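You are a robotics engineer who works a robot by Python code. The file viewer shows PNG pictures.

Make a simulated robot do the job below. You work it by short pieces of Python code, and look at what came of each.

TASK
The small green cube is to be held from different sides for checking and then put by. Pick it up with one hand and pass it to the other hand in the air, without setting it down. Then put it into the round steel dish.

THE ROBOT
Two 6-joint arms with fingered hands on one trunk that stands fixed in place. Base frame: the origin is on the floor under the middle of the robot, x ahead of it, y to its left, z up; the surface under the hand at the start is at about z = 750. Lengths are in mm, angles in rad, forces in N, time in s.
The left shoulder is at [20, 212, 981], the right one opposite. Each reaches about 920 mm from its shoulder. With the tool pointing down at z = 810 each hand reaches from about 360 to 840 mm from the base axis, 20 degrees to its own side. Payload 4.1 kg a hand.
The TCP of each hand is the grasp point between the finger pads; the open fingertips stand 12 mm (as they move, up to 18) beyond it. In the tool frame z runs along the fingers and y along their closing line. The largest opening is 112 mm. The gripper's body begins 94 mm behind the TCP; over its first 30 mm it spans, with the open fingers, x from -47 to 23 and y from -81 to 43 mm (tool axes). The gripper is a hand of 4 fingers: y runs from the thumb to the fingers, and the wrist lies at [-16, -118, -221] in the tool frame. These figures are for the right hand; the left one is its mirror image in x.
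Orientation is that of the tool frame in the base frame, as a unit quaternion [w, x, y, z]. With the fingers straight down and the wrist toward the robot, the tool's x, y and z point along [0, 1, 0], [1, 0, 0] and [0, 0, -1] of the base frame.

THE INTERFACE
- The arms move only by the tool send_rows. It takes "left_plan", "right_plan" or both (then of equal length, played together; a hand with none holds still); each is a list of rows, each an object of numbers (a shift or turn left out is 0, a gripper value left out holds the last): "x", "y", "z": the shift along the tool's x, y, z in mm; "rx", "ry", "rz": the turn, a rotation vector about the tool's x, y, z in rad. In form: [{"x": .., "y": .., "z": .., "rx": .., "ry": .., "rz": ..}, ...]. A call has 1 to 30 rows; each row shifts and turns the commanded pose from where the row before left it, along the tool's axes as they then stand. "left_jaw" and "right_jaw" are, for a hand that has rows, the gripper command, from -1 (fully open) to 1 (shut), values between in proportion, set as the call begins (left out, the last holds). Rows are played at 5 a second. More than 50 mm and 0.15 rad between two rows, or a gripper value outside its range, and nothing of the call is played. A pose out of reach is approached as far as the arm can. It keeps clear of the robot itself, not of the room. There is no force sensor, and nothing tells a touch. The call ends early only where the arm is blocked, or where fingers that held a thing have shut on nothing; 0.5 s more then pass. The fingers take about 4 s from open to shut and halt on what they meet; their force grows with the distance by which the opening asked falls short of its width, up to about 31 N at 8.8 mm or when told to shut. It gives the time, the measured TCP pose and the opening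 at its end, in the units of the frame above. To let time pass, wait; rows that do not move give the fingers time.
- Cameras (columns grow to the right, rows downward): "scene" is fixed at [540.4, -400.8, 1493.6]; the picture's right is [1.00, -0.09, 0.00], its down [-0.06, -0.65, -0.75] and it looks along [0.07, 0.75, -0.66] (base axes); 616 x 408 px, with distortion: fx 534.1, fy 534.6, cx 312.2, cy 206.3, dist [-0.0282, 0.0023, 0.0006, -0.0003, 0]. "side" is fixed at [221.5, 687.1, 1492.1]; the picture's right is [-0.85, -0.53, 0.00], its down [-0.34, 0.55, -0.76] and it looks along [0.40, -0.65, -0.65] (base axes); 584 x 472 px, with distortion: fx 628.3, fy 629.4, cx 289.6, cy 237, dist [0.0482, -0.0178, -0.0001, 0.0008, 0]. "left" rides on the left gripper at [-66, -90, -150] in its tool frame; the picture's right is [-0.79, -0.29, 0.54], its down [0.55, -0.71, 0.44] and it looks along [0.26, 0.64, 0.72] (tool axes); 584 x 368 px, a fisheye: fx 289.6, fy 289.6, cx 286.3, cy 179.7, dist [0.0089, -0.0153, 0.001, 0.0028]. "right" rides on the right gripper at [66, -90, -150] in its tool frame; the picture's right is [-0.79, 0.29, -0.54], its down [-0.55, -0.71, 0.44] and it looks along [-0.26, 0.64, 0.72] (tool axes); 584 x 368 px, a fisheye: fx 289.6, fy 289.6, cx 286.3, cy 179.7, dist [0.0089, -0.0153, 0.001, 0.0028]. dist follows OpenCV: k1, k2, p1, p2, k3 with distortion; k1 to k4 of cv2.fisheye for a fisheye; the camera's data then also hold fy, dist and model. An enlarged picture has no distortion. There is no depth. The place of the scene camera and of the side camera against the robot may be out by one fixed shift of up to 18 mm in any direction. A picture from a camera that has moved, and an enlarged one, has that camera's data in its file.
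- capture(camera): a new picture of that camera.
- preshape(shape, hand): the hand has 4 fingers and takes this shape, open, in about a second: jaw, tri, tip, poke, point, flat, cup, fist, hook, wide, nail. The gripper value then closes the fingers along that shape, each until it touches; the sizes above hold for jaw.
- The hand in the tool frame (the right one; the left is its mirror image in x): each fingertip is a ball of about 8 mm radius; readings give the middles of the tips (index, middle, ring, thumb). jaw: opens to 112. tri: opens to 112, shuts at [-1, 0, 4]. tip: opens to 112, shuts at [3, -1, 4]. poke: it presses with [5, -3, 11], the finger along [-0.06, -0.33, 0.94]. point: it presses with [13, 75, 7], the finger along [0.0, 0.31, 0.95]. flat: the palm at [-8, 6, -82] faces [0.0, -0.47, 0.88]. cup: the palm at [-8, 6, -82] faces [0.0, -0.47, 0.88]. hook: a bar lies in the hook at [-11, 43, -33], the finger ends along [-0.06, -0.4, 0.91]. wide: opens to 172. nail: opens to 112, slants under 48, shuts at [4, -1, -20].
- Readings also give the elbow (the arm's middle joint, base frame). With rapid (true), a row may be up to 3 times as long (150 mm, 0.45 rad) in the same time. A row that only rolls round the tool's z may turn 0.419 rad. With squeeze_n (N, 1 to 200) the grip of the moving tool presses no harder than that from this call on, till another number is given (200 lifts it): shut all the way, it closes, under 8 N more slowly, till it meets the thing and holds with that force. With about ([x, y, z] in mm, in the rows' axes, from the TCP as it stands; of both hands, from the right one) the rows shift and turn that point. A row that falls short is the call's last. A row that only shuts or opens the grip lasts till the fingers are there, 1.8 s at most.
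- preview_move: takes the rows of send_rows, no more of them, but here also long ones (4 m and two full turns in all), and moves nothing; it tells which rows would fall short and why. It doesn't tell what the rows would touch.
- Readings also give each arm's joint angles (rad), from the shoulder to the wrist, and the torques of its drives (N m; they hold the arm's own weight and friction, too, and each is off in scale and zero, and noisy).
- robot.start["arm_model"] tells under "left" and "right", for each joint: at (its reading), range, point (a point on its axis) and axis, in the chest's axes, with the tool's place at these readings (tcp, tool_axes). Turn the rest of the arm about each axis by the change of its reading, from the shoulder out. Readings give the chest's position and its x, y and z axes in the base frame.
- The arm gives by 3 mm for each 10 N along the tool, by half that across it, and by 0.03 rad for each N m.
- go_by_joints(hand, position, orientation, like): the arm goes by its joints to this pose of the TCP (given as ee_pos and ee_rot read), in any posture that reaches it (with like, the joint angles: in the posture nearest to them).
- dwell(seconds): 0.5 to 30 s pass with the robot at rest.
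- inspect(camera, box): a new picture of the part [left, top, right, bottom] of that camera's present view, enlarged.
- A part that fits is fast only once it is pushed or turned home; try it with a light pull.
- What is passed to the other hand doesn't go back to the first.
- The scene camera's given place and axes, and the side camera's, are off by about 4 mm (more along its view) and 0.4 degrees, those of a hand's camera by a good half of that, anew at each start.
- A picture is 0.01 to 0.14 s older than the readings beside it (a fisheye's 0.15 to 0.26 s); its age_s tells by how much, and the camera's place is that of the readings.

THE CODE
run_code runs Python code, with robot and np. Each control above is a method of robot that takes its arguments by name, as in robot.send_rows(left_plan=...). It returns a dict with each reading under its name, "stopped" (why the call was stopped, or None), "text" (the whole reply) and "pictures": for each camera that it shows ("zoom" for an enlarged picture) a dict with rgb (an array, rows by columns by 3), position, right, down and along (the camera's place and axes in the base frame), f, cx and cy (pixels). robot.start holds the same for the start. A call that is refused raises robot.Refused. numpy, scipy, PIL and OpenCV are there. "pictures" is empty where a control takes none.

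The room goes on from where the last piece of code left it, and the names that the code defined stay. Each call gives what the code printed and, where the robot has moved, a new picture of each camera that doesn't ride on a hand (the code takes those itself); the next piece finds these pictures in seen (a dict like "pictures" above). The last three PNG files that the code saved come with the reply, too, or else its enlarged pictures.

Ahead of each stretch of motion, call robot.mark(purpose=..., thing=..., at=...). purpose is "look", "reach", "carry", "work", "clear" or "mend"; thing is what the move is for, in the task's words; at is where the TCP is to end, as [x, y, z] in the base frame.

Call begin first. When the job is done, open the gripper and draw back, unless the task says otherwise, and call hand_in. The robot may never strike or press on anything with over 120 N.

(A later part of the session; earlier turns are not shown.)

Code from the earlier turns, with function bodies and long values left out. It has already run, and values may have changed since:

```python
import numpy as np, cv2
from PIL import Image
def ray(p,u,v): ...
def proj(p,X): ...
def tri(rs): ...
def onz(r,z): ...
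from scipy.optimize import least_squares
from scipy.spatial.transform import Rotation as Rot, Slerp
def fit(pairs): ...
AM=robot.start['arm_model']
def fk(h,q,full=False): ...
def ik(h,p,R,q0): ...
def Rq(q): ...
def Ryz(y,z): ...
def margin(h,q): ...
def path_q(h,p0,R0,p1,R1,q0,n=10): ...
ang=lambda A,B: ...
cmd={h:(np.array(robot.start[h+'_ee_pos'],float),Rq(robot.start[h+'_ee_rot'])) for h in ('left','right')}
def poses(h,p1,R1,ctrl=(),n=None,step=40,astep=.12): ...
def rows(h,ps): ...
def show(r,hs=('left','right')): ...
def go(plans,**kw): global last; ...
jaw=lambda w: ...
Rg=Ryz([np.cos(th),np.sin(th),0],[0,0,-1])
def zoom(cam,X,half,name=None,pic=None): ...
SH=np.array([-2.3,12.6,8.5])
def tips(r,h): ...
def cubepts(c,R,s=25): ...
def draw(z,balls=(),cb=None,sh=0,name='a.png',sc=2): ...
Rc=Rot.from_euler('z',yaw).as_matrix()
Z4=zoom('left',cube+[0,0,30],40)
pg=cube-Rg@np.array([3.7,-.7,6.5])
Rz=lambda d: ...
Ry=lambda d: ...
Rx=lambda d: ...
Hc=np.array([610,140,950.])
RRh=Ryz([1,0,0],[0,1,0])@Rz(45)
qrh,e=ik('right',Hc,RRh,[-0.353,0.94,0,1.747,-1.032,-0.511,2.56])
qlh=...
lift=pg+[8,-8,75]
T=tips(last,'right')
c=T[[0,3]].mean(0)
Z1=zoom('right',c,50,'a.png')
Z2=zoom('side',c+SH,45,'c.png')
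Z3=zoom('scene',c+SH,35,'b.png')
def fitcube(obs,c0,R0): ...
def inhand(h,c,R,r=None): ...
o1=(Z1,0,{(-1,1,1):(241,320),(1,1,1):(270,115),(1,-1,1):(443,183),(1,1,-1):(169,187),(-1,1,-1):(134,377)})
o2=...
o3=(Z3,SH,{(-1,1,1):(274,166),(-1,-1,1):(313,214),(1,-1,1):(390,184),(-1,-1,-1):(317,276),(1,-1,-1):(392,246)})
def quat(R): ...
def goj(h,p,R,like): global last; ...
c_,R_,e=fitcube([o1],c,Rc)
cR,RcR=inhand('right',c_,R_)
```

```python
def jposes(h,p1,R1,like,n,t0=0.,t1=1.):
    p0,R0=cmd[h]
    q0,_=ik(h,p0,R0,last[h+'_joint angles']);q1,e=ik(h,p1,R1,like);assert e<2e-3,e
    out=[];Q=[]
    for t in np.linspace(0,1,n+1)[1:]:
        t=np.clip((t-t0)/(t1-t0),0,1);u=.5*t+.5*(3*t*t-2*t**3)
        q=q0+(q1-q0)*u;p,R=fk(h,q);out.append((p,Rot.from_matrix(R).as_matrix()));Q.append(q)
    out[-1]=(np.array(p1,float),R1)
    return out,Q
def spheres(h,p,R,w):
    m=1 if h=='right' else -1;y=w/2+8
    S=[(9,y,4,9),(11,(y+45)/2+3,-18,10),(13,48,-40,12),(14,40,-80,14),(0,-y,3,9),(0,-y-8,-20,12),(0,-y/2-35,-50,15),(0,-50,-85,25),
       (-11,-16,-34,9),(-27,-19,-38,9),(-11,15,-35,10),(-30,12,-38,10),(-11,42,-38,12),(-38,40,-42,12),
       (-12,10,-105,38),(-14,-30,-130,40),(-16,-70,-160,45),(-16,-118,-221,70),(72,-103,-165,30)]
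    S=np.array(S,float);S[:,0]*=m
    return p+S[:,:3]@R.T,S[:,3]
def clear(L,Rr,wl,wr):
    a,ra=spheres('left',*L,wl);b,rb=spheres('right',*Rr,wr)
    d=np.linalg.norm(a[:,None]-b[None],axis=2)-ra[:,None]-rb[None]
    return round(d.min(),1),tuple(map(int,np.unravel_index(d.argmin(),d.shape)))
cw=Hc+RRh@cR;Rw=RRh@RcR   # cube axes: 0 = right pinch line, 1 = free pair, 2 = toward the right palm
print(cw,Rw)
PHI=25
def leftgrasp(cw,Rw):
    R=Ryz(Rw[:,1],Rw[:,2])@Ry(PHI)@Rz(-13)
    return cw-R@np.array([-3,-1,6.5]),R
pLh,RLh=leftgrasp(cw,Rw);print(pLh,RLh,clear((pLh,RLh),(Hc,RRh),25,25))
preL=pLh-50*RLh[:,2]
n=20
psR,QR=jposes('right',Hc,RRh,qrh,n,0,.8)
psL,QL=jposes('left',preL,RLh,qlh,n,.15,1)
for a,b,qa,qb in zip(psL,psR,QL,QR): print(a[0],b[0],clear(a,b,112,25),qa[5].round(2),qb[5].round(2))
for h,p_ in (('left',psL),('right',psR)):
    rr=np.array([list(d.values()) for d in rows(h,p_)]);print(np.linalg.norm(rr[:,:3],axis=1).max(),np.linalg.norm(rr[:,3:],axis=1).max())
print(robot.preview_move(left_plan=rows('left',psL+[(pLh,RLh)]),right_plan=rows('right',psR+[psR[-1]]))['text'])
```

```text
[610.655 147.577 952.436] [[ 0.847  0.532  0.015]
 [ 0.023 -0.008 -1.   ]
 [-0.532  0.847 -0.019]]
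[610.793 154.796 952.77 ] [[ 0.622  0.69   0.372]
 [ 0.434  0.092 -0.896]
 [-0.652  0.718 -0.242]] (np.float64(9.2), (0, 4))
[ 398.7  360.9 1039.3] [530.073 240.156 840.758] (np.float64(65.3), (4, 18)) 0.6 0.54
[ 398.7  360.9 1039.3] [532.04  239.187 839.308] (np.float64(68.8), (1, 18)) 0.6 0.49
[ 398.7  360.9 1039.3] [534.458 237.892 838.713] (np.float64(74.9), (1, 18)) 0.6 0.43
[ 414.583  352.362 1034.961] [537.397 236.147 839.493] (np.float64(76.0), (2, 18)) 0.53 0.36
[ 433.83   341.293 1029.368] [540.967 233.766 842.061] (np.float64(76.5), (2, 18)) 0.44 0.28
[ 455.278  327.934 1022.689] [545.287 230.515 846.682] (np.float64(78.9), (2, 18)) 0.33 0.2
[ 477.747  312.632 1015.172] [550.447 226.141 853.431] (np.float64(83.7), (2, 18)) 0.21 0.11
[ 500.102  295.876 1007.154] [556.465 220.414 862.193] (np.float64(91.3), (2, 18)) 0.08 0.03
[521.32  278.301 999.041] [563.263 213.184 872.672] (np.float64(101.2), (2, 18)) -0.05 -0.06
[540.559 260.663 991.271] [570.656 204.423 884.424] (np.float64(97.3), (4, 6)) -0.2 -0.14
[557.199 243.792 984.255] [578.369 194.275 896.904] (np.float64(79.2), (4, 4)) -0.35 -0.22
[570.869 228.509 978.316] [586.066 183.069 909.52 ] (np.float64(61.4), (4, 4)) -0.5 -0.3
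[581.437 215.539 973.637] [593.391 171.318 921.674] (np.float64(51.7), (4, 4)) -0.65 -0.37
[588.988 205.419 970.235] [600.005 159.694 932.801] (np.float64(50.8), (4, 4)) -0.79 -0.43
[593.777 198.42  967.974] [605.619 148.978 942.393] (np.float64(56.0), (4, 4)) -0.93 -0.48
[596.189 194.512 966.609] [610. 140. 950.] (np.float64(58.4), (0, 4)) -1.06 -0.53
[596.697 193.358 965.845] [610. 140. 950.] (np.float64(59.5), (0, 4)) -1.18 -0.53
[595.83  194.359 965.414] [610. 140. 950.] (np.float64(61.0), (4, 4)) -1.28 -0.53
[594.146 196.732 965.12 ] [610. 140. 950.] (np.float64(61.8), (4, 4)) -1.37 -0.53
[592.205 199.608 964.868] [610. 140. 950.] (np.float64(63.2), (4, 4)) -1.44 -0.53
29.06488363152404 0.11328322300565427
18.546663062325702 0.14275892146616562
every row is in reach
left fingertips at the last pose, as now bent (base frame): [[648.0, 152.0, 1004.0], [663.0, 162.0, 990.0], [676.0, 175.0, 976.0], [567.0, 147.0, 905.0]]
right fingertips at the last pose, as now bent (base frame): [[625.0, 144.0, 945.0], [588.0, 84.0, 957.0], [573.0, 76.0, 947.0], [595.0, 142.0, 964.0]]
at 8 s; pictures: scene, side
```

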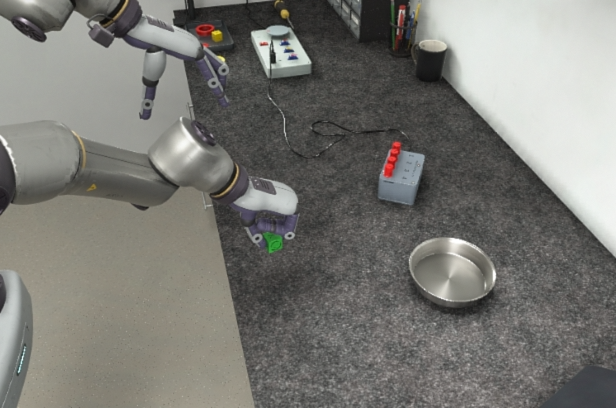

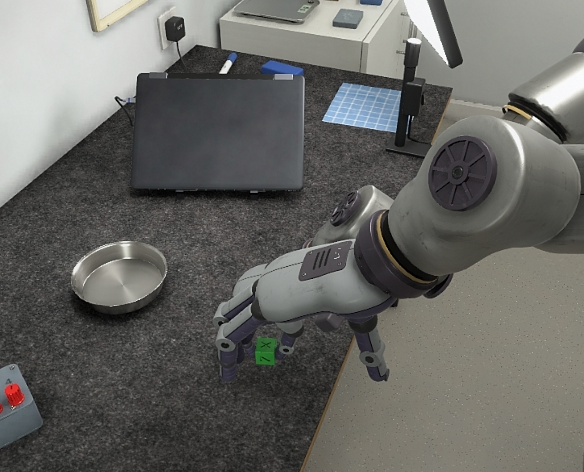

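```python
n=23
psR,QR=jposes('right',Hc,RRh,qrh,n,0,.74)
psL,QL=jposes('left',preL,RLh,qlh,n,.2,1)
print(min(clear(a,b,112,25)[0] for a,b in zip(psL,psR)))
pv=robot.preview_move(left_plan=rows('left',psL),right_plan=rows('right',psR))['text'];print(pv)
assert pv.startswith('every row')
robot.mark(purpose='reach',thing='small green cube',at=pLh.round().tolist())
last=robot.preshape(shape='tip',hand='left')
robot.mark(purpose='carry',thing='small green cube',at=Hc.tolist())
go({'left':psL,'right':psR},left_jaw=jaw(46))
def look(half=50,sc=1.5,h='right',ch=None):
    global cw,Rw,Z1,Z2,Z3,Z4
    ch=ch or (cR,RcR)
    Rt=Rq(last[h+'_ee_rot']);cw=np.array(last[h+'_ee_pos'])+Rt@ch[0];Rw=Rt@ch[1]
    T=np.r_[tips(last,'right')[[0,3]],tips(last,'left')[[0,3]]]
    Z1=zoom('right',cw,half);Z2=zoom('side',cw+SH,half);Z3=zoom('scene',cw+SH,half*.8);Z4=zoom('left',cw,half)
    draw(Z1,T,(cw,Rw),0,'t1.png',sc);draw(Z4,T,(cw,Rw),0,'t4.png',sc);draw(Z2,T,(cw,Rw),SH,'t2.png',sc);draw(Z3,T,(cw,Rw),SH,'t3.png',sc)
    a,b=Image.open('t2.png'),Image.open('t3.png');m=Image.new('RGB',(a.width+b.width,a.height));m.paste(a,(0,0));m.paste(b,(a.width,0))
    Image.open('t1.png').save('a.png');Image.open('t4.png').save('b.png');m.save('c.png')
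look()
```

```text
58.1
every row is in reach
left fingertips at the last pose, as now bent (base frame): [[629.0, 197.0, 1016.0], [644.0, 207.0, 1002.0], [657.0, 220.0, 988.0], [548.0, 192.0, 918.0]]
right fingertips at the last pose, as now bent (base frame): [[625.0, 145.0, 944.0], [588.0, 84.0, 957.0], [573.0, 76.0, 947.0], [595.0, 142.0, 964.0]]
t 14.0 stopped None
left [591.7, 200.7, 965.1] [0.606, 0.666, 0.422, -0.105] w 44.2 [[-9.6, 30.3, 4.7], [10.2, -16.3, -35.2], [27.2, -20.3, -45.2], [-0.5, -30.6, 2.9]] q [0.379, 0.756, 0.0, 2.068, -1.175, -1.44, 0.777] tq [-5.74, -18.59, -0.18, -3.43, -0.34, -1.3, 0.05]
   err [-0.505  1.092  0.232] 0.1
right [608.8, 138.5, 950.2] [0.654, -0.653, -0.272, -0.27] w 18.8 [[7.0, 14.4, 5.2], [-11.1, -20.3, -54.5], [-28.2, -23.4, -62.1], [0.0, -20.9, 3.9]] q [-0.33, 0.88, 0.0, 1.819, -1.051, -0.527, 2.553] tq [-6.38, -19.77, 0.52, -4.79, -0.19, -1.29, -0.04]
   err [-1.2 -1.5  0.2] 0.19
at 14 s; pictures: scene, side, a.png, b.png, c.png
```

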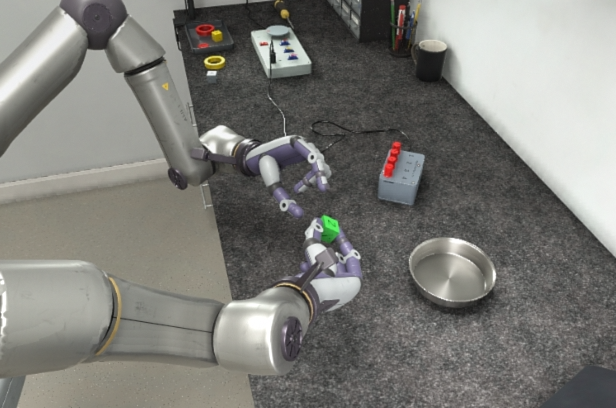

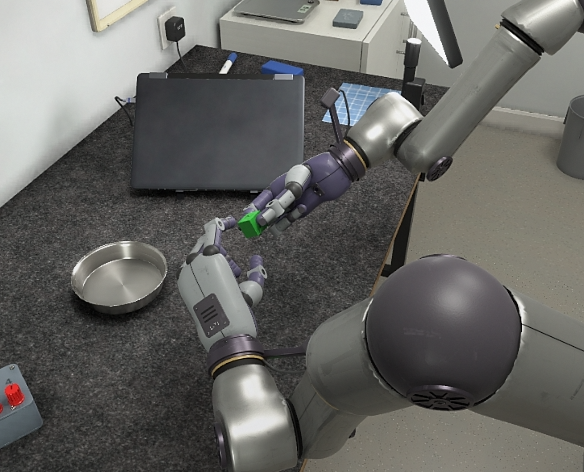

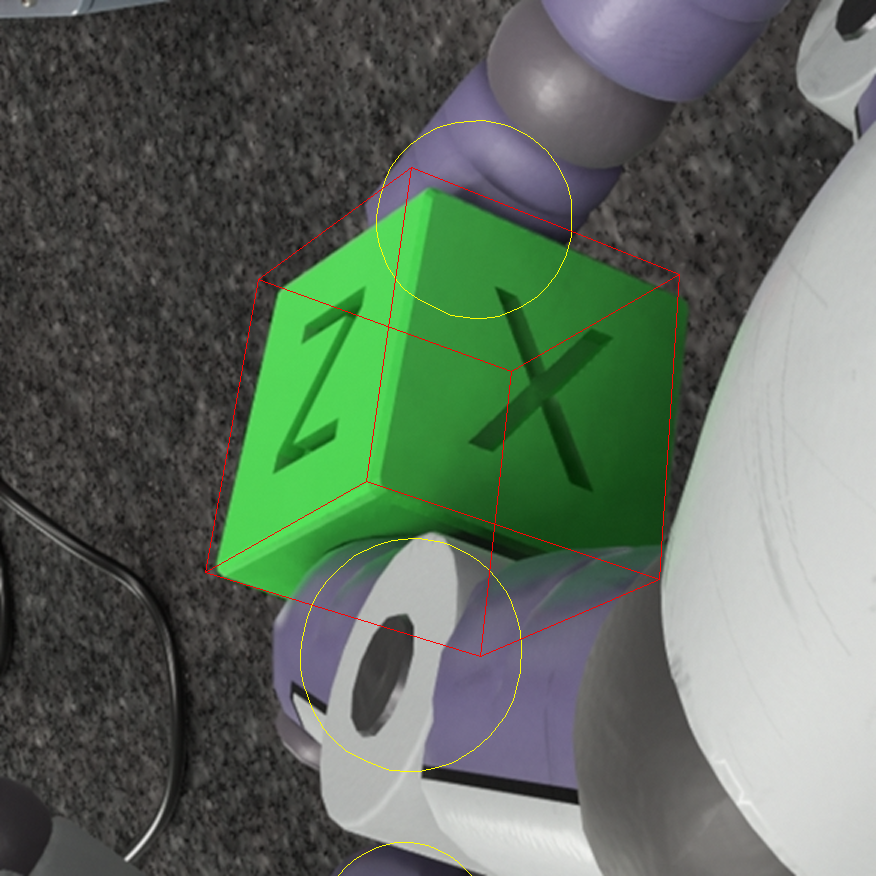

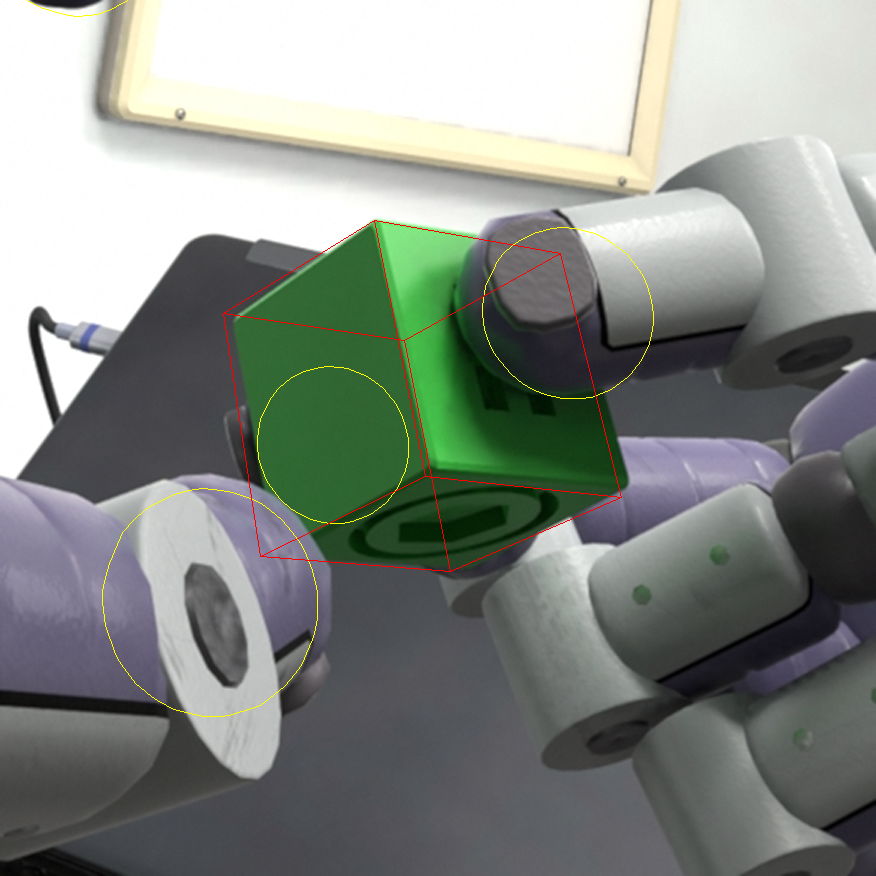

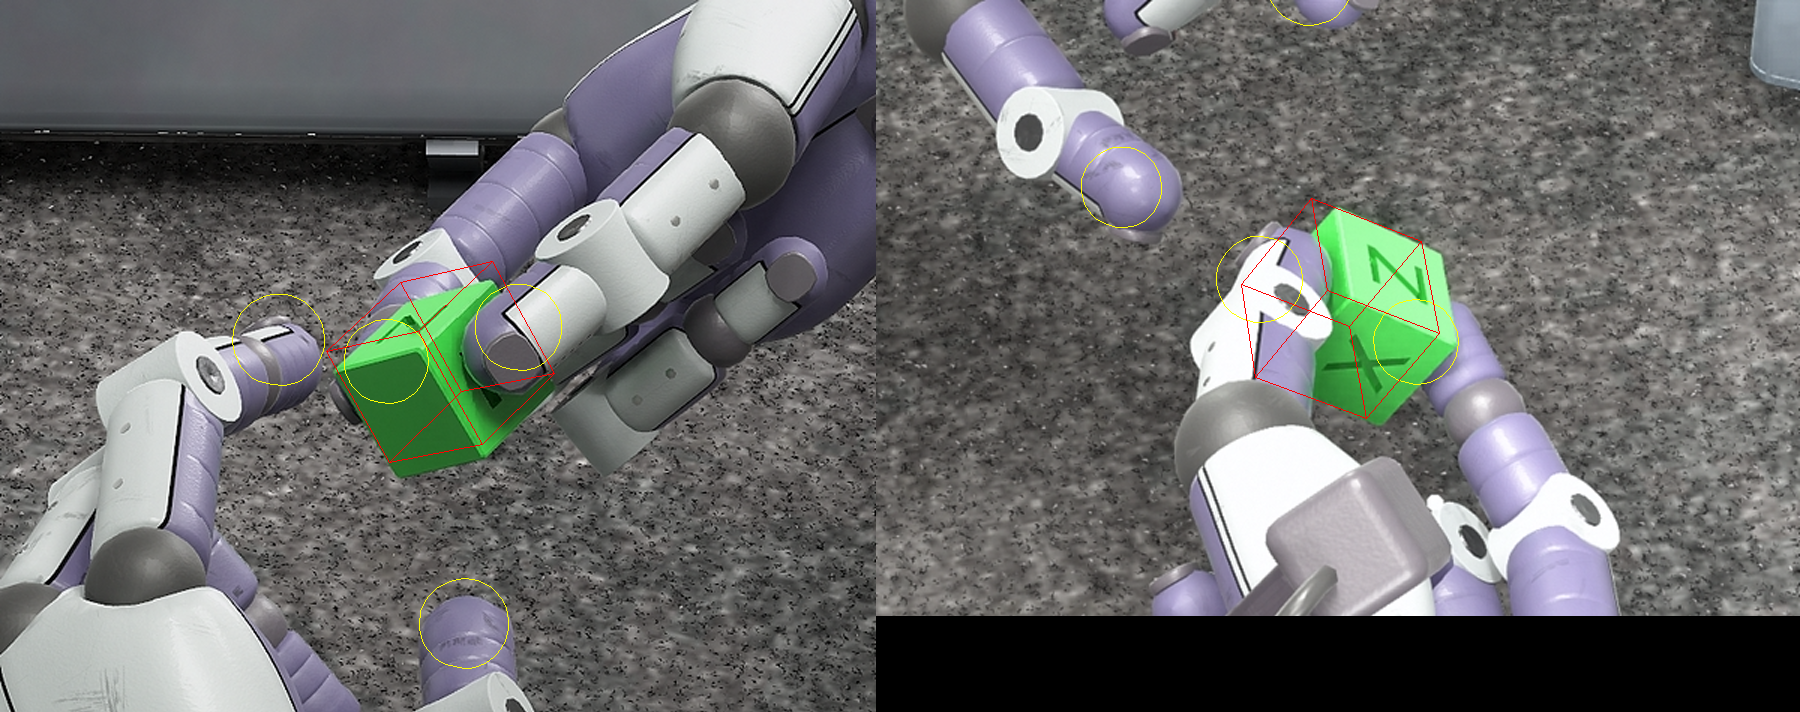

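```python
s=lambda d:{k:(u/1.5,v/1.5) for k,(u,v) in d.items()}
o1=(Z1,0,s({(-1,1,1):(379,492),(1,1,1):(431,187),(1,-1,1):(689,302),(1,1,-1):(278,292),(-1,1,-1):(215,574)}))
o4=(Z4,0,s({(-1,1,-1):(377,221),(1,1,-1):(232,318),(-1,-1,-1):(432,471),(-1,-1,1):(630,490)}))
for ob in ([o1],[o4],[o1,o4]):
    c_,R_,e=fitcube(ob,cw,Rw);print(c_,c_-cw,np.degrees(Rot.from_matrix(Rw.T@R_).as_rotvec()),e)
cw2,Rw2=c_,R_
RLh=Ryz(Rw2[:,1],Rw2[:,2])@Ry(PHI)@Rz(-11)
pLh=cw2-RLh@np.array([-3.5,-.5,7])
print(pLh,ang(RLh,cmd['left'][1]))
ps=poses('left',pLh,RLh,n=5)
Rm=(np.array(last['right_ee_pos']),Rq(last['right_ee_rot']))
for a in ps: print(clear(a,Rm,44,20), (a[0]+np.array(last['left_fingertips'])[[0,3]]@a[1].T-cw2)@Rw2)
print(clear(ps[-1],Rm,20,20),clear(ps[-1],Rm,20,46))
print(robot.preview_move(left_plan=rows('left',ps))['text'])
```

```text
[608.324 148.568 950.545] [-1.105  2.49  -2.093] [ 0.966 -0.455 -2.064] 0.07305170122898019
[608.969 145.417 952.945] [-0.46  -0.662  0.307] [-0.14  -1.304 -1.28 ] 0.05514565935727411
[608.048 146.003 952.574] [-1.382 -0.075 -0.064] [ 1.131 -0.687 -2.299] 0.5440087693325069
[608.165 153.844 952.519] 2.0091270973340847
(np.float64(37.5), (4, 4)) [[-17.947  31.545 -42.433]
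 [-20.727 -29.981 -41.162]]
(np.float64(29.0), (0, 4)) [[-13.444  31.509 -31.656]
 [-16.337 -30.021 -30.855]]
(np.float64(20.9), (0, 4)) [[ -8.375  31.465 -19.522]
 [-11.394 -30.063 -19.252]]
(np.float64(16.5), (0, 4)) [[ -3.874  31.424  -8.745]
 [ -7.002 -30.098  -8.947]]
(np.float64(15.5), (0, 4)) [[ -1.073  31.398  -2.038]
 [ -4.269 -30.119  -2.533]]
(np.float64(4.5), (0, 4)) (np.float64(12.3), (0, 4))
every row is in reach
left fingertips at the last pose, as now bent (base frame): [[625.0, 147.0, 978.0], [591.0, 189.0, 943.0], [594.0, 205.0, 931.0], [586.0, 149.0, 930.0]]
at 14 s; pictures: scene, side
```

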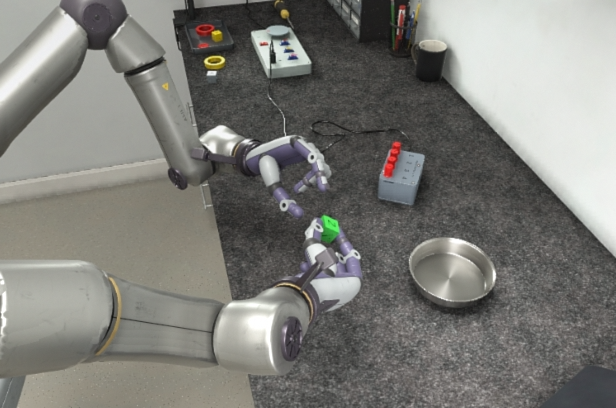

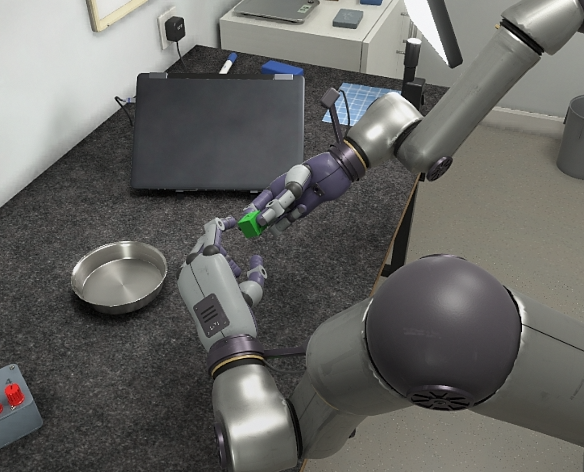

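```python
pLh=pLh+1.0*Rw2[:,0]
cR,RcR=inhand('right',cw2,Rw2)
robot.mark(purpose='reach',thing='small green cube',at=pLh.round().tolist())
go({'left':poses('left',pLh,RLh,n=5)})
look(half=60)
print((tips(last,'left')[[0,3]]-cw)@Rw,(tips(last,'right')[[0,3]]-cw)@Rw)
```

```text
t 15.5 stopped None
left [609.1, 153.1, 952.0] [0.594, 0.678, 0.418, -0.112] w 44.2 [[-9.6, 30.3, 4.7], [10.2, -16.3, -35.2], [27.2, -20.3, -45.2], [-0.5, -30.6, 2.9]] q [0.279, 0.813, 0.0, 2.032, -1.105, -1.401, 0.744] tq [-5.34, -18.92, 0.06, -3.01, -0.34, -1.3, -0.02]
   err [ 0.11  -0.759  0.046] 0.27
[[  0.006  31.446  -1.178]
 [ -3.391 -30.059  -1.869]] [[ 17.351   2.766   2.439]
 [-18.647   2.371   3.322]]
at 15 s; pictures: scene, side, a.png, b.png, c.png
```

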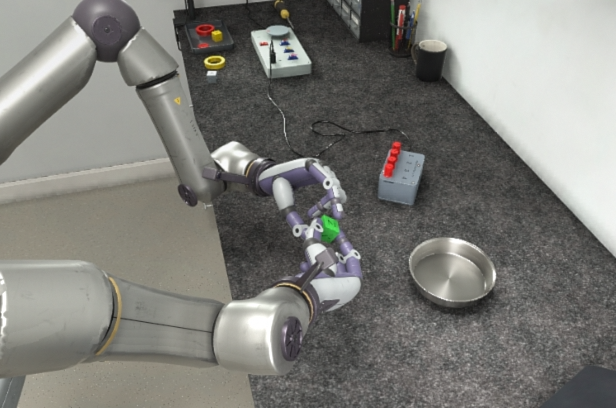

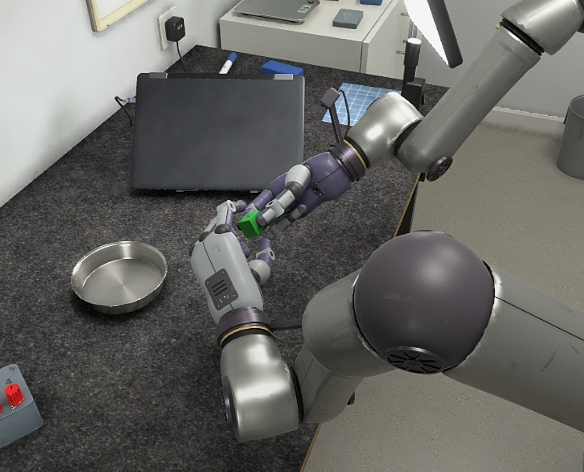

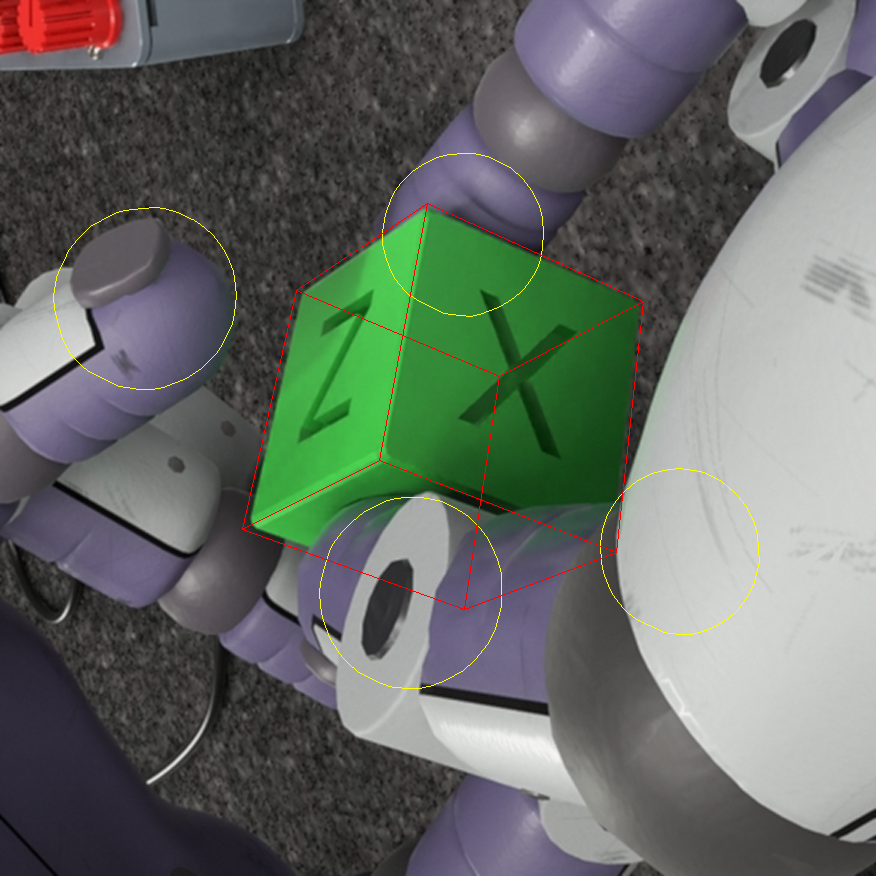

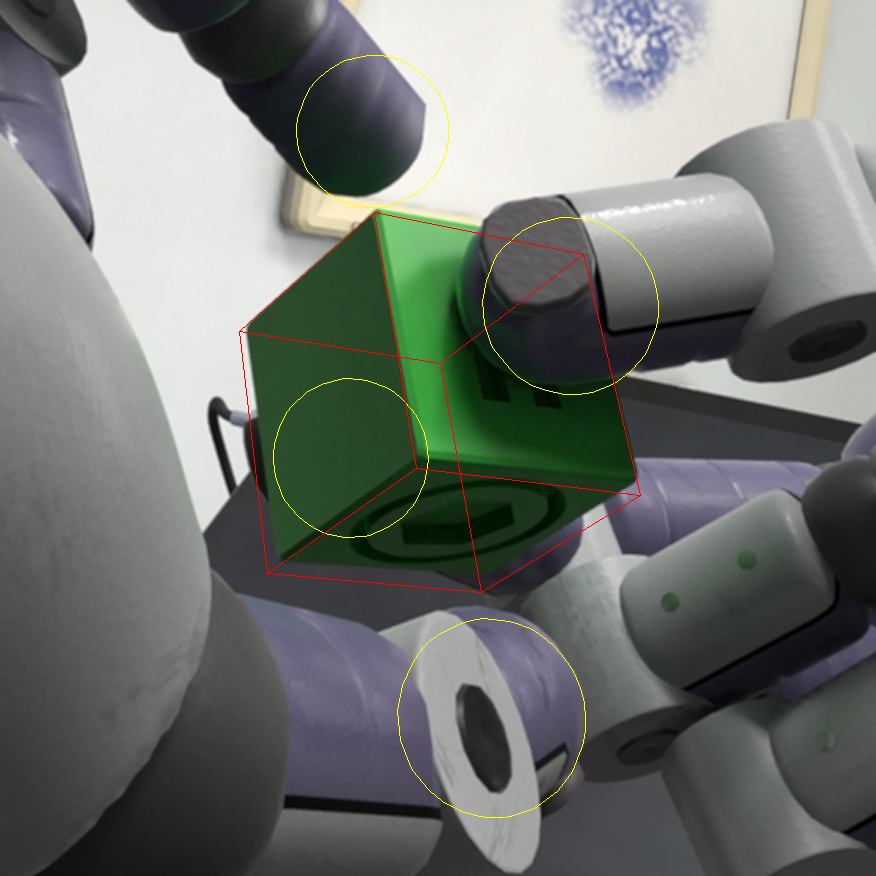

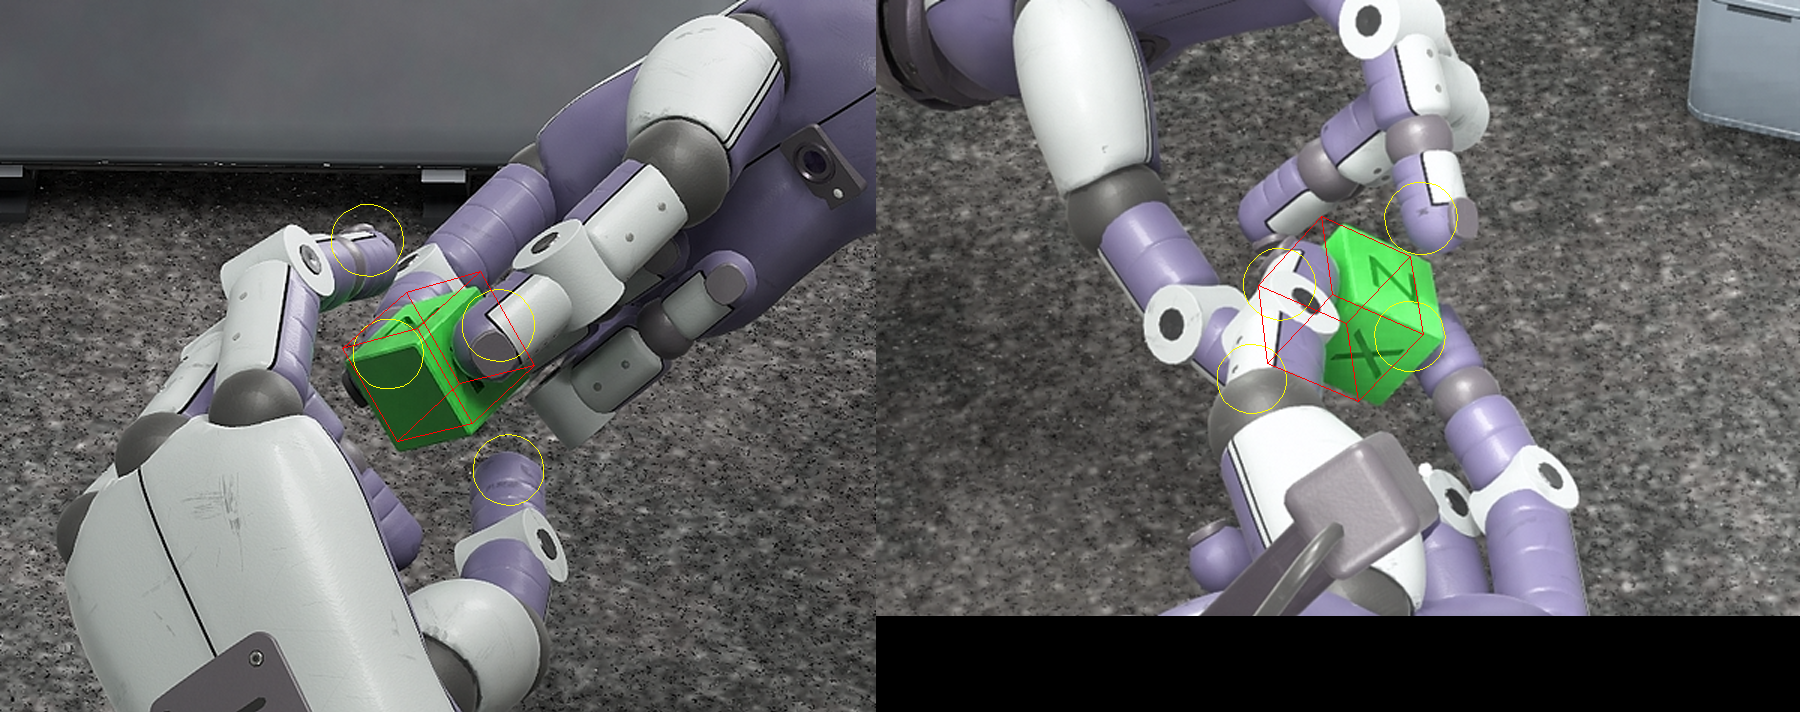

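```python
go({'left':[cmd['left']]},left_jaw=1,squeeze_n=10)
show(last,['right'])
look(half=60)
print((tips(last,'left')[[0,3]]-cw)@Rw,(tips(last,'right')[[0,3]]-cw)@Rw)
```

```text
t 17.2 stopped None
left [609.0, 153.5, 952.2] [0.596, 0.677, 0.417, -0.112] w 19.0 [[-6.4, 16.1, 5.1], [10.2, -18.5, -43.5], [27.2, -23.5, -53.3], [1.2, -19.7, 3.5]] q [0.279, 0.813, 0.0, 2.033, -1.105, -1.401, 0.744] tq [-5.46, -18.56, -0.27, -2.83, -0.34, -1.09, -0.04]
   err [ 0.01  -0.359  0.246] 0.1
t 17.2 stopped None
right [608.7, 138.7, 949.9] [0.654, -0.653, -0.271, -0.27] w 20.0 [[7.0, 14.4, 5.2], [-11.1, -20.3, -54.5], [-28.2, -23.4, -62.1], [-2.0, -20.3, 2.3]] q [-0.33, 0.88, 0.0, 1.82, -1.051, -0.527, 2.552] tq [-6.21, -20.71, 0.27, -4.93, 0.03, -1.51, -0.07]
   err [-1.3 -1.3 -0.1] 0.12
[[  0.232  17.363  -1.34 ]
 [  0.152 -19.231  -3.006]] [[ 17.351   2.766   2.439]
 [-18.442   0.339   4.98 ]]
at 17 s; pictures: scene, side, a.png, b.png, c.png
```

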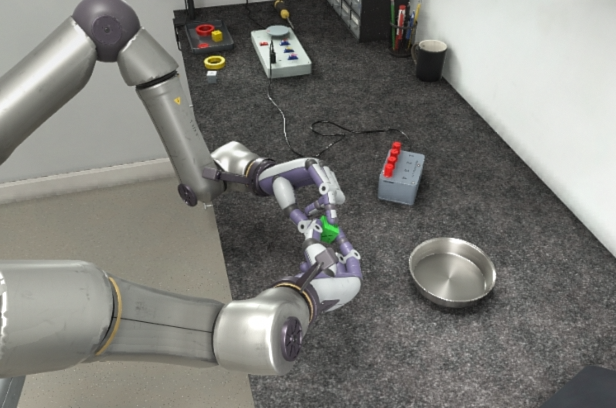

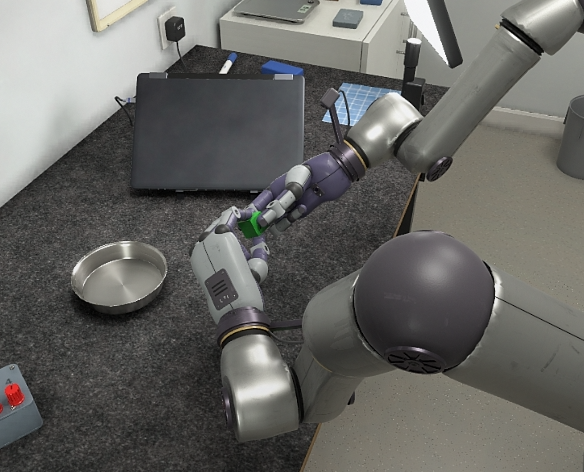

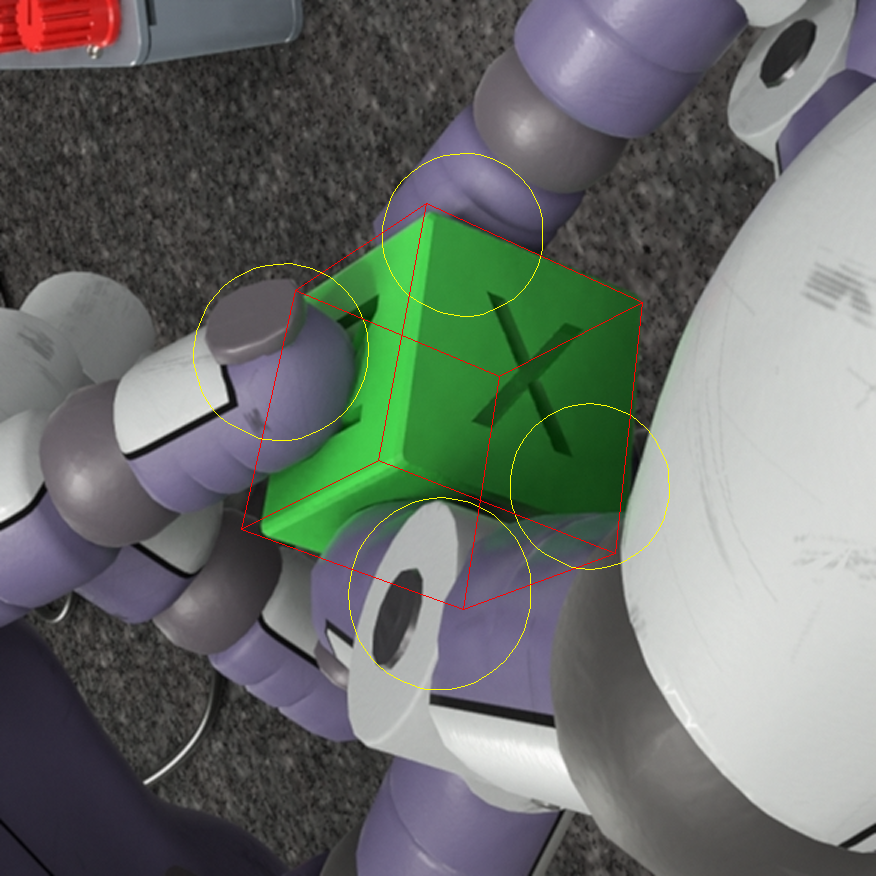

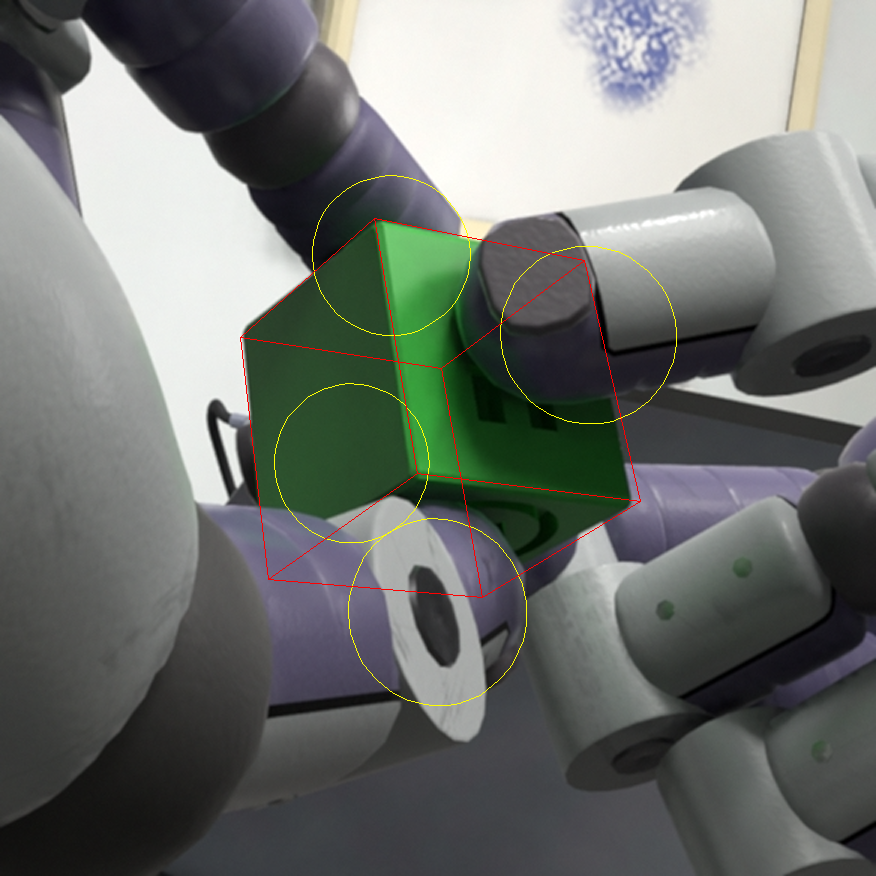

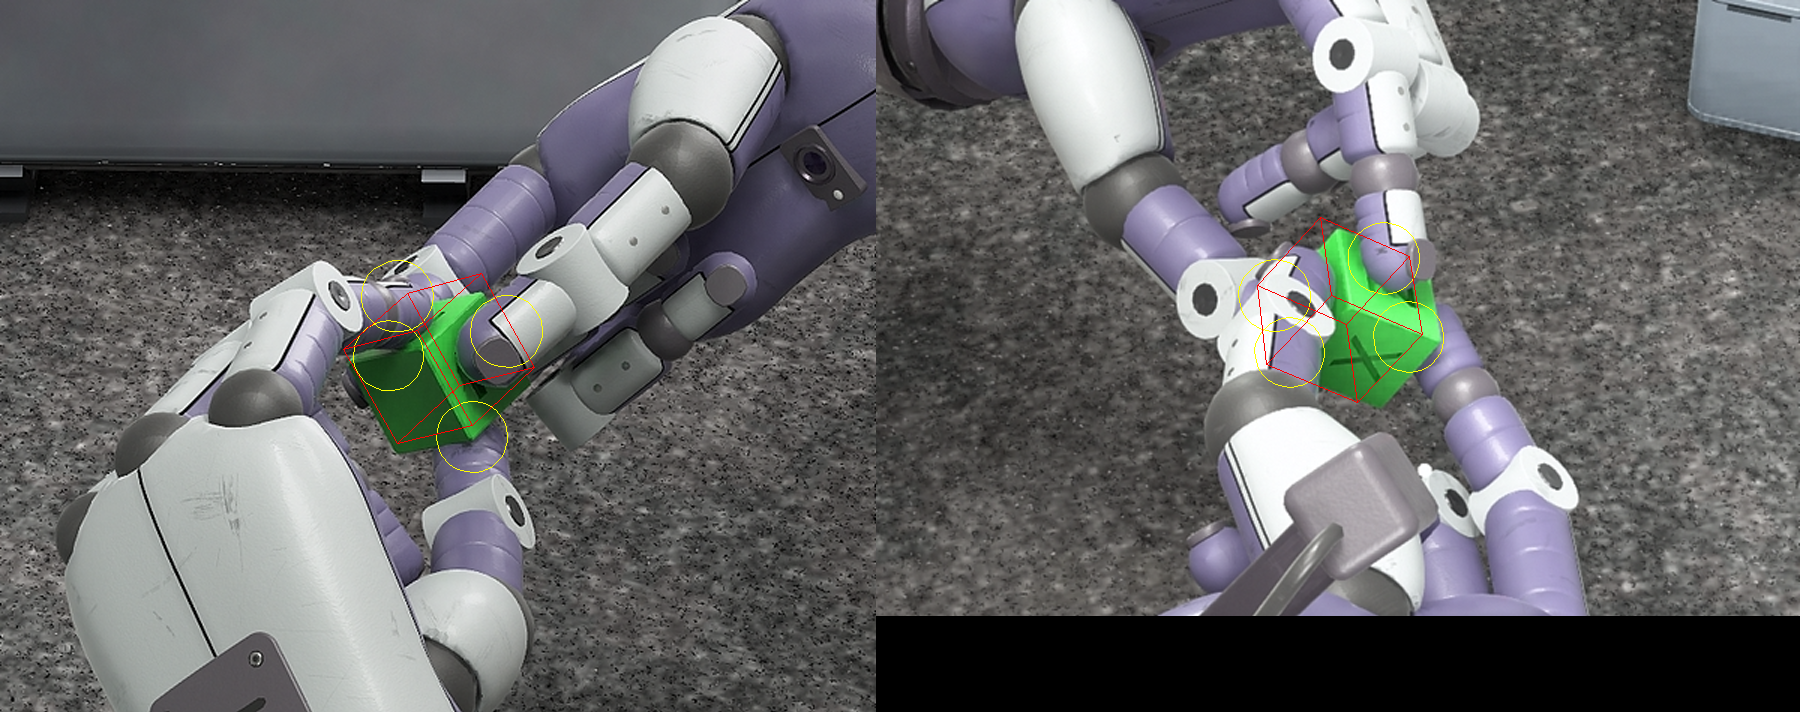

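```python
S=robot.capture(camera='side')['pictures']['side']
b=onz(ray(S,401,146),768);print('lamp base',b-SH)
for uv in ((412,45),(455,65),(430,0),(405,0)):
    print(uv,[ (onz(ray(S,*uv),z)-SH).round() for z in (900,950,1000,1050,1100,1150)])
print('laptop',[(onz(ray(S,*uv),770)-SH).round() for uv in ((133,190),(302,190))])
robot.inspect(camera='side',box=[300,0,560,210])
pl=robot.capture(camera='left')['pictures']['left'];Image.fromarray(pl['rgb']).resize((1168,736),Image.LANCZOS).save('a.png')
Image.fromarray(robot.inspect(camera='side',box=[300,0,560,210])['pictures']['zoom']['rgb']).save('b.png')
cL,RcL=inhand('left',cw,Rw)
for x in (835,825,815):
  for yw in (-70,-60,-50,-40,-30,-20):
    a=np.radians(yw)
    Rcw=Ryz([np.cos(a),np.sin(a),0],[0,0,-1]);RP=Rcw@RcL.T
    o=[]
    for z in (772,830):
        q,e=ik('left',np.array([x,198,z])-RP@cL,RP,[-0.078,1.259,0,0.897,-0.887,0.283,-0.173]);o+=[q,round(e,3)]
    print(x,yw,RP[:,2],*o)
```

```text
lamp base [ 624.579 -423.281  759.5  ]
(412, 45) [array([ 703., -618.,  892.]), array([ 662., -509.,  942.]), array([ 622., -400.,  992.]), array([ 581., -291., 1042.]), array([ 541., -182., 1092.]), array([ 500.,  -72., 1142.])]
(455, 65) [array([ 585., -572.,  892.]), array([ 555., -467.,  942.]), array([ 524., -362.,  992.]), array([ 494., -256., 1042.]), array([ 463., -151., 1092.]), array([ 433.,  -46., 1142.])]
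(430, 0) [array([ 773., -893.,  892.]), array([ 726., -760.,  942.]), array([ 680., -628.,  992.]), array([ 634., -496., 1042.]), array([ 587., -363., 1092.]), array([ 541., -231., 1142.])]
(405, 0) [array([ 827., -860.,  892.]), array([ 776., -731.,  942.]), array([ 725., -601.,  992.]), array([ 674., -471., 1042.]), array([ 623., -342., 1092.]), array([ 572., -212., 1142.])]
laptop [array([999.,  -3., 762.]), array([ 721., -175.,  762.])]
835 -70 [ 0.397  0.143 -0.907] [ 0.178  1.446  0.     0.326 -2.742 -0.731  1.448] 0.058 [-0.034  1.375  0.     0.187  0.161  0.864 -1.328] 0.076
835 -60 [ 0.366  0.21  -0.907] [-0.037  1.462  0.     0.22   0.025  0.696 -1.118] 0.032 [-0.067  1.381  0.     0.227 -0.006  0.766 -1.073] 0.037
835 -50 [ 0.324  0.27  -0.907] [-0.07   1.467  0.     0.283 -0.217  0.601 -0.779] 0.004 [-0.1    1.386  0.     0.285 -0.229  0.682 -0.759] 0.009
835 -40 [ 0.272  0.322 -0.907] [-0.086  1.362  0.     0.65  -0.736  0.387 -0.139] 0.0 [-0.125  1.324  0.     0.524 -0.579  0.54  -0.298] 0.0
835 -30 [ 0.212  0.365 -0.907] [-0.097  1.378  0.     0.687 -1.088  0.446  0.326] 0.0 [-0.145  1.344  0.     0.553 -0.863  0.577  0.091] 0.0
835 -20 [ 0.146  0.396 -0.907] [-0.134  1.499  0.     0.441 -1.065  0.636  0.389] 0.008 [-0.17   1.42   0.     0.43  -0.983  0.708  0.297] 0.015
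825 -70 [ 0.397  0.143 -0.907] [ 0.18   1.443  0.     0.323 -2.752 -0.752  1.459] 0.031 [-0.033  1.371  0.     0.187  0.162  0.884 -1.327] 0.049
825 -60 [ 0.366  0.21  -0.907] [-0.036  1.459  0.     0.219  0.028  0.715 -1.12 ] 0.005 [-0.066  1.376  0.     0.227 -0.003  0.786 -1.074] 0.01
825 -50 [ 0.324  0.27  -0.907] [-0.069  1.322  0.     0.638 -0.314  0.401 -0.669] 0.0 [-0.1    1.259  0.     0.585 -0.291  0.519 -0.683] 0.0
825 -40 [ 0.272  0.322 -0.907] [-0.062  1.273  0.     0.895 -1.068  0.273  0.199] 0.0 [-0.115  1.217  0.     0.797 -0.772  0.404 -0.086] 0.0
825 -30 [ 0.212  0.365 -0.907] [-0.076  1.296  0.     0.891 -1.344  0.386  0.594] 0.0 [-0.129  1.235  0.     0.825 -1.089  0.473  0.344] 0.0
825 -20 [ 0.146  0.396 -0.907] [-0.115  1.37   0.     0.751 -1.308  0.555  0.673] 0.0 [-0.161  1.317  0.     0.673 -1.126  0.639  0.479] 0.0
815 -70 [ 0.397  0.143 -0.907] [ 0.181  1.44   0.     0.32  -2.762 -0.773  1.468] 0.004 [-0.031  1.367  0.     0.187  0.164  0.904 -1.327] 0.023
815 -60 [ 0.366  0.21  -0.907] [-0.036  1.32   0.     0.537  0.037  0.539 -1.129] 0.0 [-0.067  1.254  0.     0.505 -0.003  0.636 -1.073] 0.0
815 -50 [ 0.324  0.27  -0.907] [-0.066  1.252  0.     0.82  -0.421  0.294 -0.556] 0.0 [-0.099  1.183  0.     0.772 -0.361  0.414 -0.605] 0.0
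815 -40 [ 0.272  0.322 -0.907] [-0.032  1.215  0.     1.045 -1.408  0.219  0.53 ] 0.0 [-0.102  1.152  0.     0.967 -0.97   0.327  0.12 ] 0.0
815 -30 [ 0.212  0.365 -0.907] [-0.059  1.243  0.     1.017 -1.535  0.362  0.787] 0.0 [-0.116  1.173  0.     0.976 -1.256  0.428  0.522] 0.0
815 -20 [ 0.146  0.396 -0.907] [-0.102  1.301  0.     0.914 -1.466  0.527  0.849] 0.0 [-0.15   1.234  0.     0.87  -1.277  0.588  0.658] 0.0
at 17 s; pictures: a.png, b.png
```

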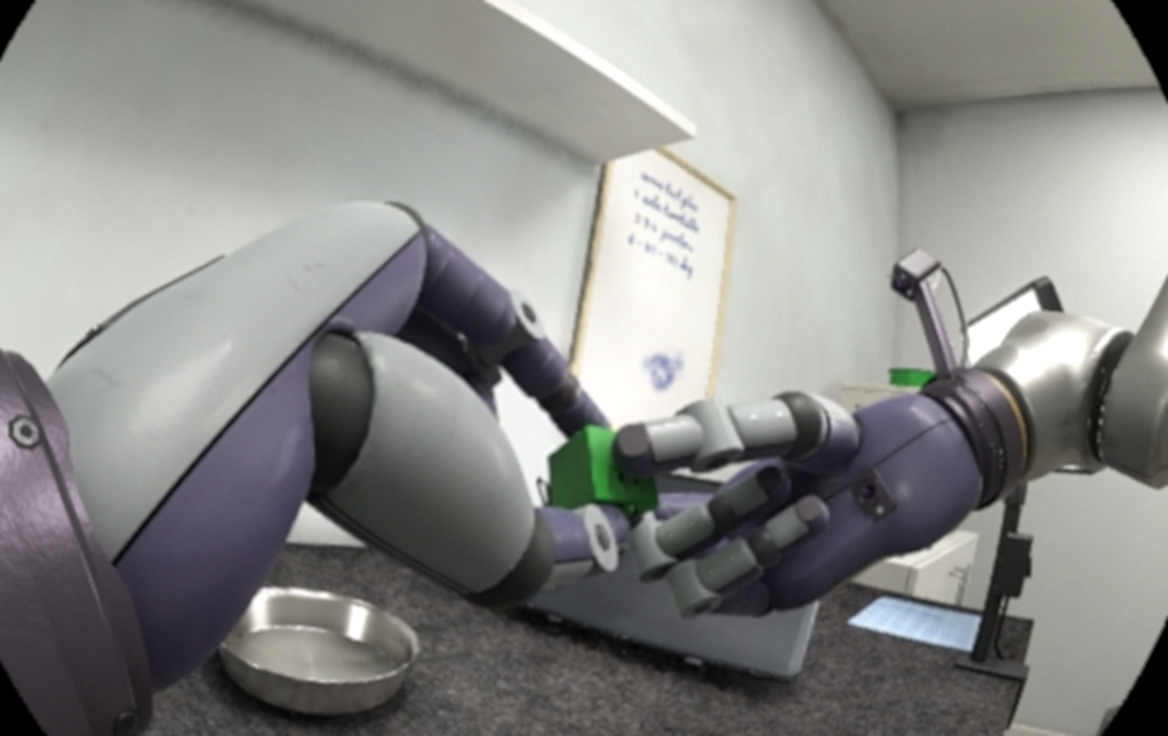

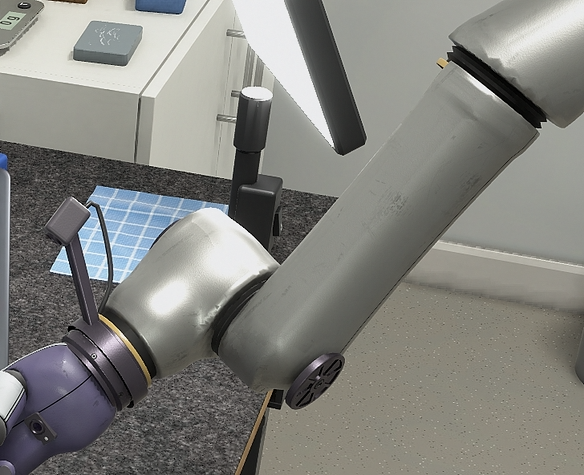

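```python
print(tri([ray(S,453,68),ray(pl,545,236)]),tri([ray(S,401,146),ray(pl,491,331)]))
def armsph(h,q,w):
    p,R,J=fk(h,q,True);a,ra=spheres(h,p,R,w)
    d=J[5]-J[4]
    qq=q.copy();m=AM[h]
    # forearm axis from a small turn of joint 5
    qq[4]+=.01;ax=Rot.from_matrix(fk(h,qq)[1]@R.T).as_rotvec();ax/=np.linalg.norm(ax)
    end=J[4]+ax*(d@ax)
    ex=[J[4]+(end-J[4])*t for t in np.linspace(-.4,1,6)]
    return np.r_[a,ex],np.r_[ra,[48]*6]
def clear2(ql,qr,wl=20,wr=50):
    a,ra=armsph('left',ql,wl);b,rb=armsph('right',qr,wr)
    d=np.linalg.norm(a[:,None]-b[None],axis=2)-ra[:,None]-rb[None]
    return round(float(d.min()),1),tuple(map(int,np.unravel_index(d.argmin(),d.shape)))
pRb=np.array([575,45,950.])
qrb,e=ik('right',pRb,RRh,qrh);print(qrb,e,armsph('right',qrb,50)[0][-8:])
a=np.radians(-35);Rcw=Ryz([np.cos(a),np.sin(a),0],[0,0,-1]);RP=Rcw@RcL.T
above=np.array([824,198,822])-RP@cL
psL,QL=jposes('left',above,RP,[-0.12,1.23,0,0.82,-.95,0.43,0.15],24)
for p_,q in zip(psL,QL): print(p_[0],clear2(q,qrb),min((lambda a,r:a[:,2]-r)(*armsph('left',q,20))).round(),q[5].round(2))
print(robot.preview_move(right_plan=rows('right',poses('right',pRb,RRh,ctrl=[Hc+[0,-55,0]],n=5)))['text'])
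```

```text
(array([ 531.258, -366.822,  985.62 ]), [1.8, 1.8]) (array([ 619.2  , -407.141,  769.948]), [1.8, 1.8])
[-0.159  0.723  0.     2.051 -1.146 -0.62   2.483] 3.5072267641260516e-10 [[ 480.25  -175.998 1022.119]
 [ 553.081 -119.998 1073.738]
 [ 328.398 -253.166 1237.73 ]
 [ 347.356 -233.204 1191.893]
 [ 366.314 -213.242 1146.057]
 [ 385.273 -193.28  1100.22 ]
 [ 404.231 -173.318 1054.384]
 [ 423.189 -153.355 1008.547]]
[617.034 150.836 944.085] (80.7, (4, 0)) 847.0 -1.36
[626.656 147.603 934.766] (79.4, (4, 0)) 848.0 -1.31
[637.668 144.417 924.259] (78.3, (0, 0)) 850.0 -1.25
[649.873 141.531 912.856] (80.7, (0, 0)) 852.0 -1.19
[663.066 139.176 900.875] (87.3, (0, 0)) 855.0 -1.12
[677.029 137.548 888.652] (97.7, (0, 0)) 858.0 -1.04
[691.53 136.8  876.53] (111.3, (0, 0)) 854.0 -0.96
[706.32  137.028 864.849] (124.5, (1, 0)) 842.0 -0.87
[721.142 138.27  853.923] (125.7, (18, 4)) 832.0 -0.78
[735.728 140.507 844.032] (119.4, (18, 4)) 822.0 -0.69
[749.809 143.665 835.4  ] (109.3, (18, 0)) 814.0 -0.6
[763.128 147.622 828.189] (100.0, (18, 0)) 808.0 -0.5
[775.447 152.219 822.492] (92.1, (18, 0)) 803.0 -0.41
[786.563 157.275 818.326] (85.5, (18, 0)) 799.0 -0.32
[796.315 162.598 815.642] (80.1, (18, 0)) 797.0 -0.23
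[804.601 167.999 814.328] (75.7, (18, 0)) 796.0 -0.14
[811.374 173.302 814.222] (72.2, (18, 0)) 797.0 -0.05
[816.656 178.353 815.126] (69.3, (18, 0)) 799.0 0.03
[820.526 183.029 816.819] (66.9, (18, 0)) 801.0 0.11
[823.121 187.238 819.07 ] (64.8, (18, 0)) 804.0 0.18
[824.623 190.921 821.651] (63.1, (18, 0)) 807.0 0.24
[825.252 194.048 824.345] (61.5, (18, 0)) 810.0 0.3
[825.245 196.614 826.952] (60.1, (18, 0)) 813.0 0.35
[824.845 198.632 829.295] (58.9, (18, 0)) 814.0 0.4
every row is in reach
right fingertips at the last pose, as now bent (base frame): [[590.0, 49.0, 944.0], [553.0, -11.0, 956.0], [538.0, -19.0, 947.0], [560.0, 47.0, 964.0]]
at 17 s; pictures: scene, side
```

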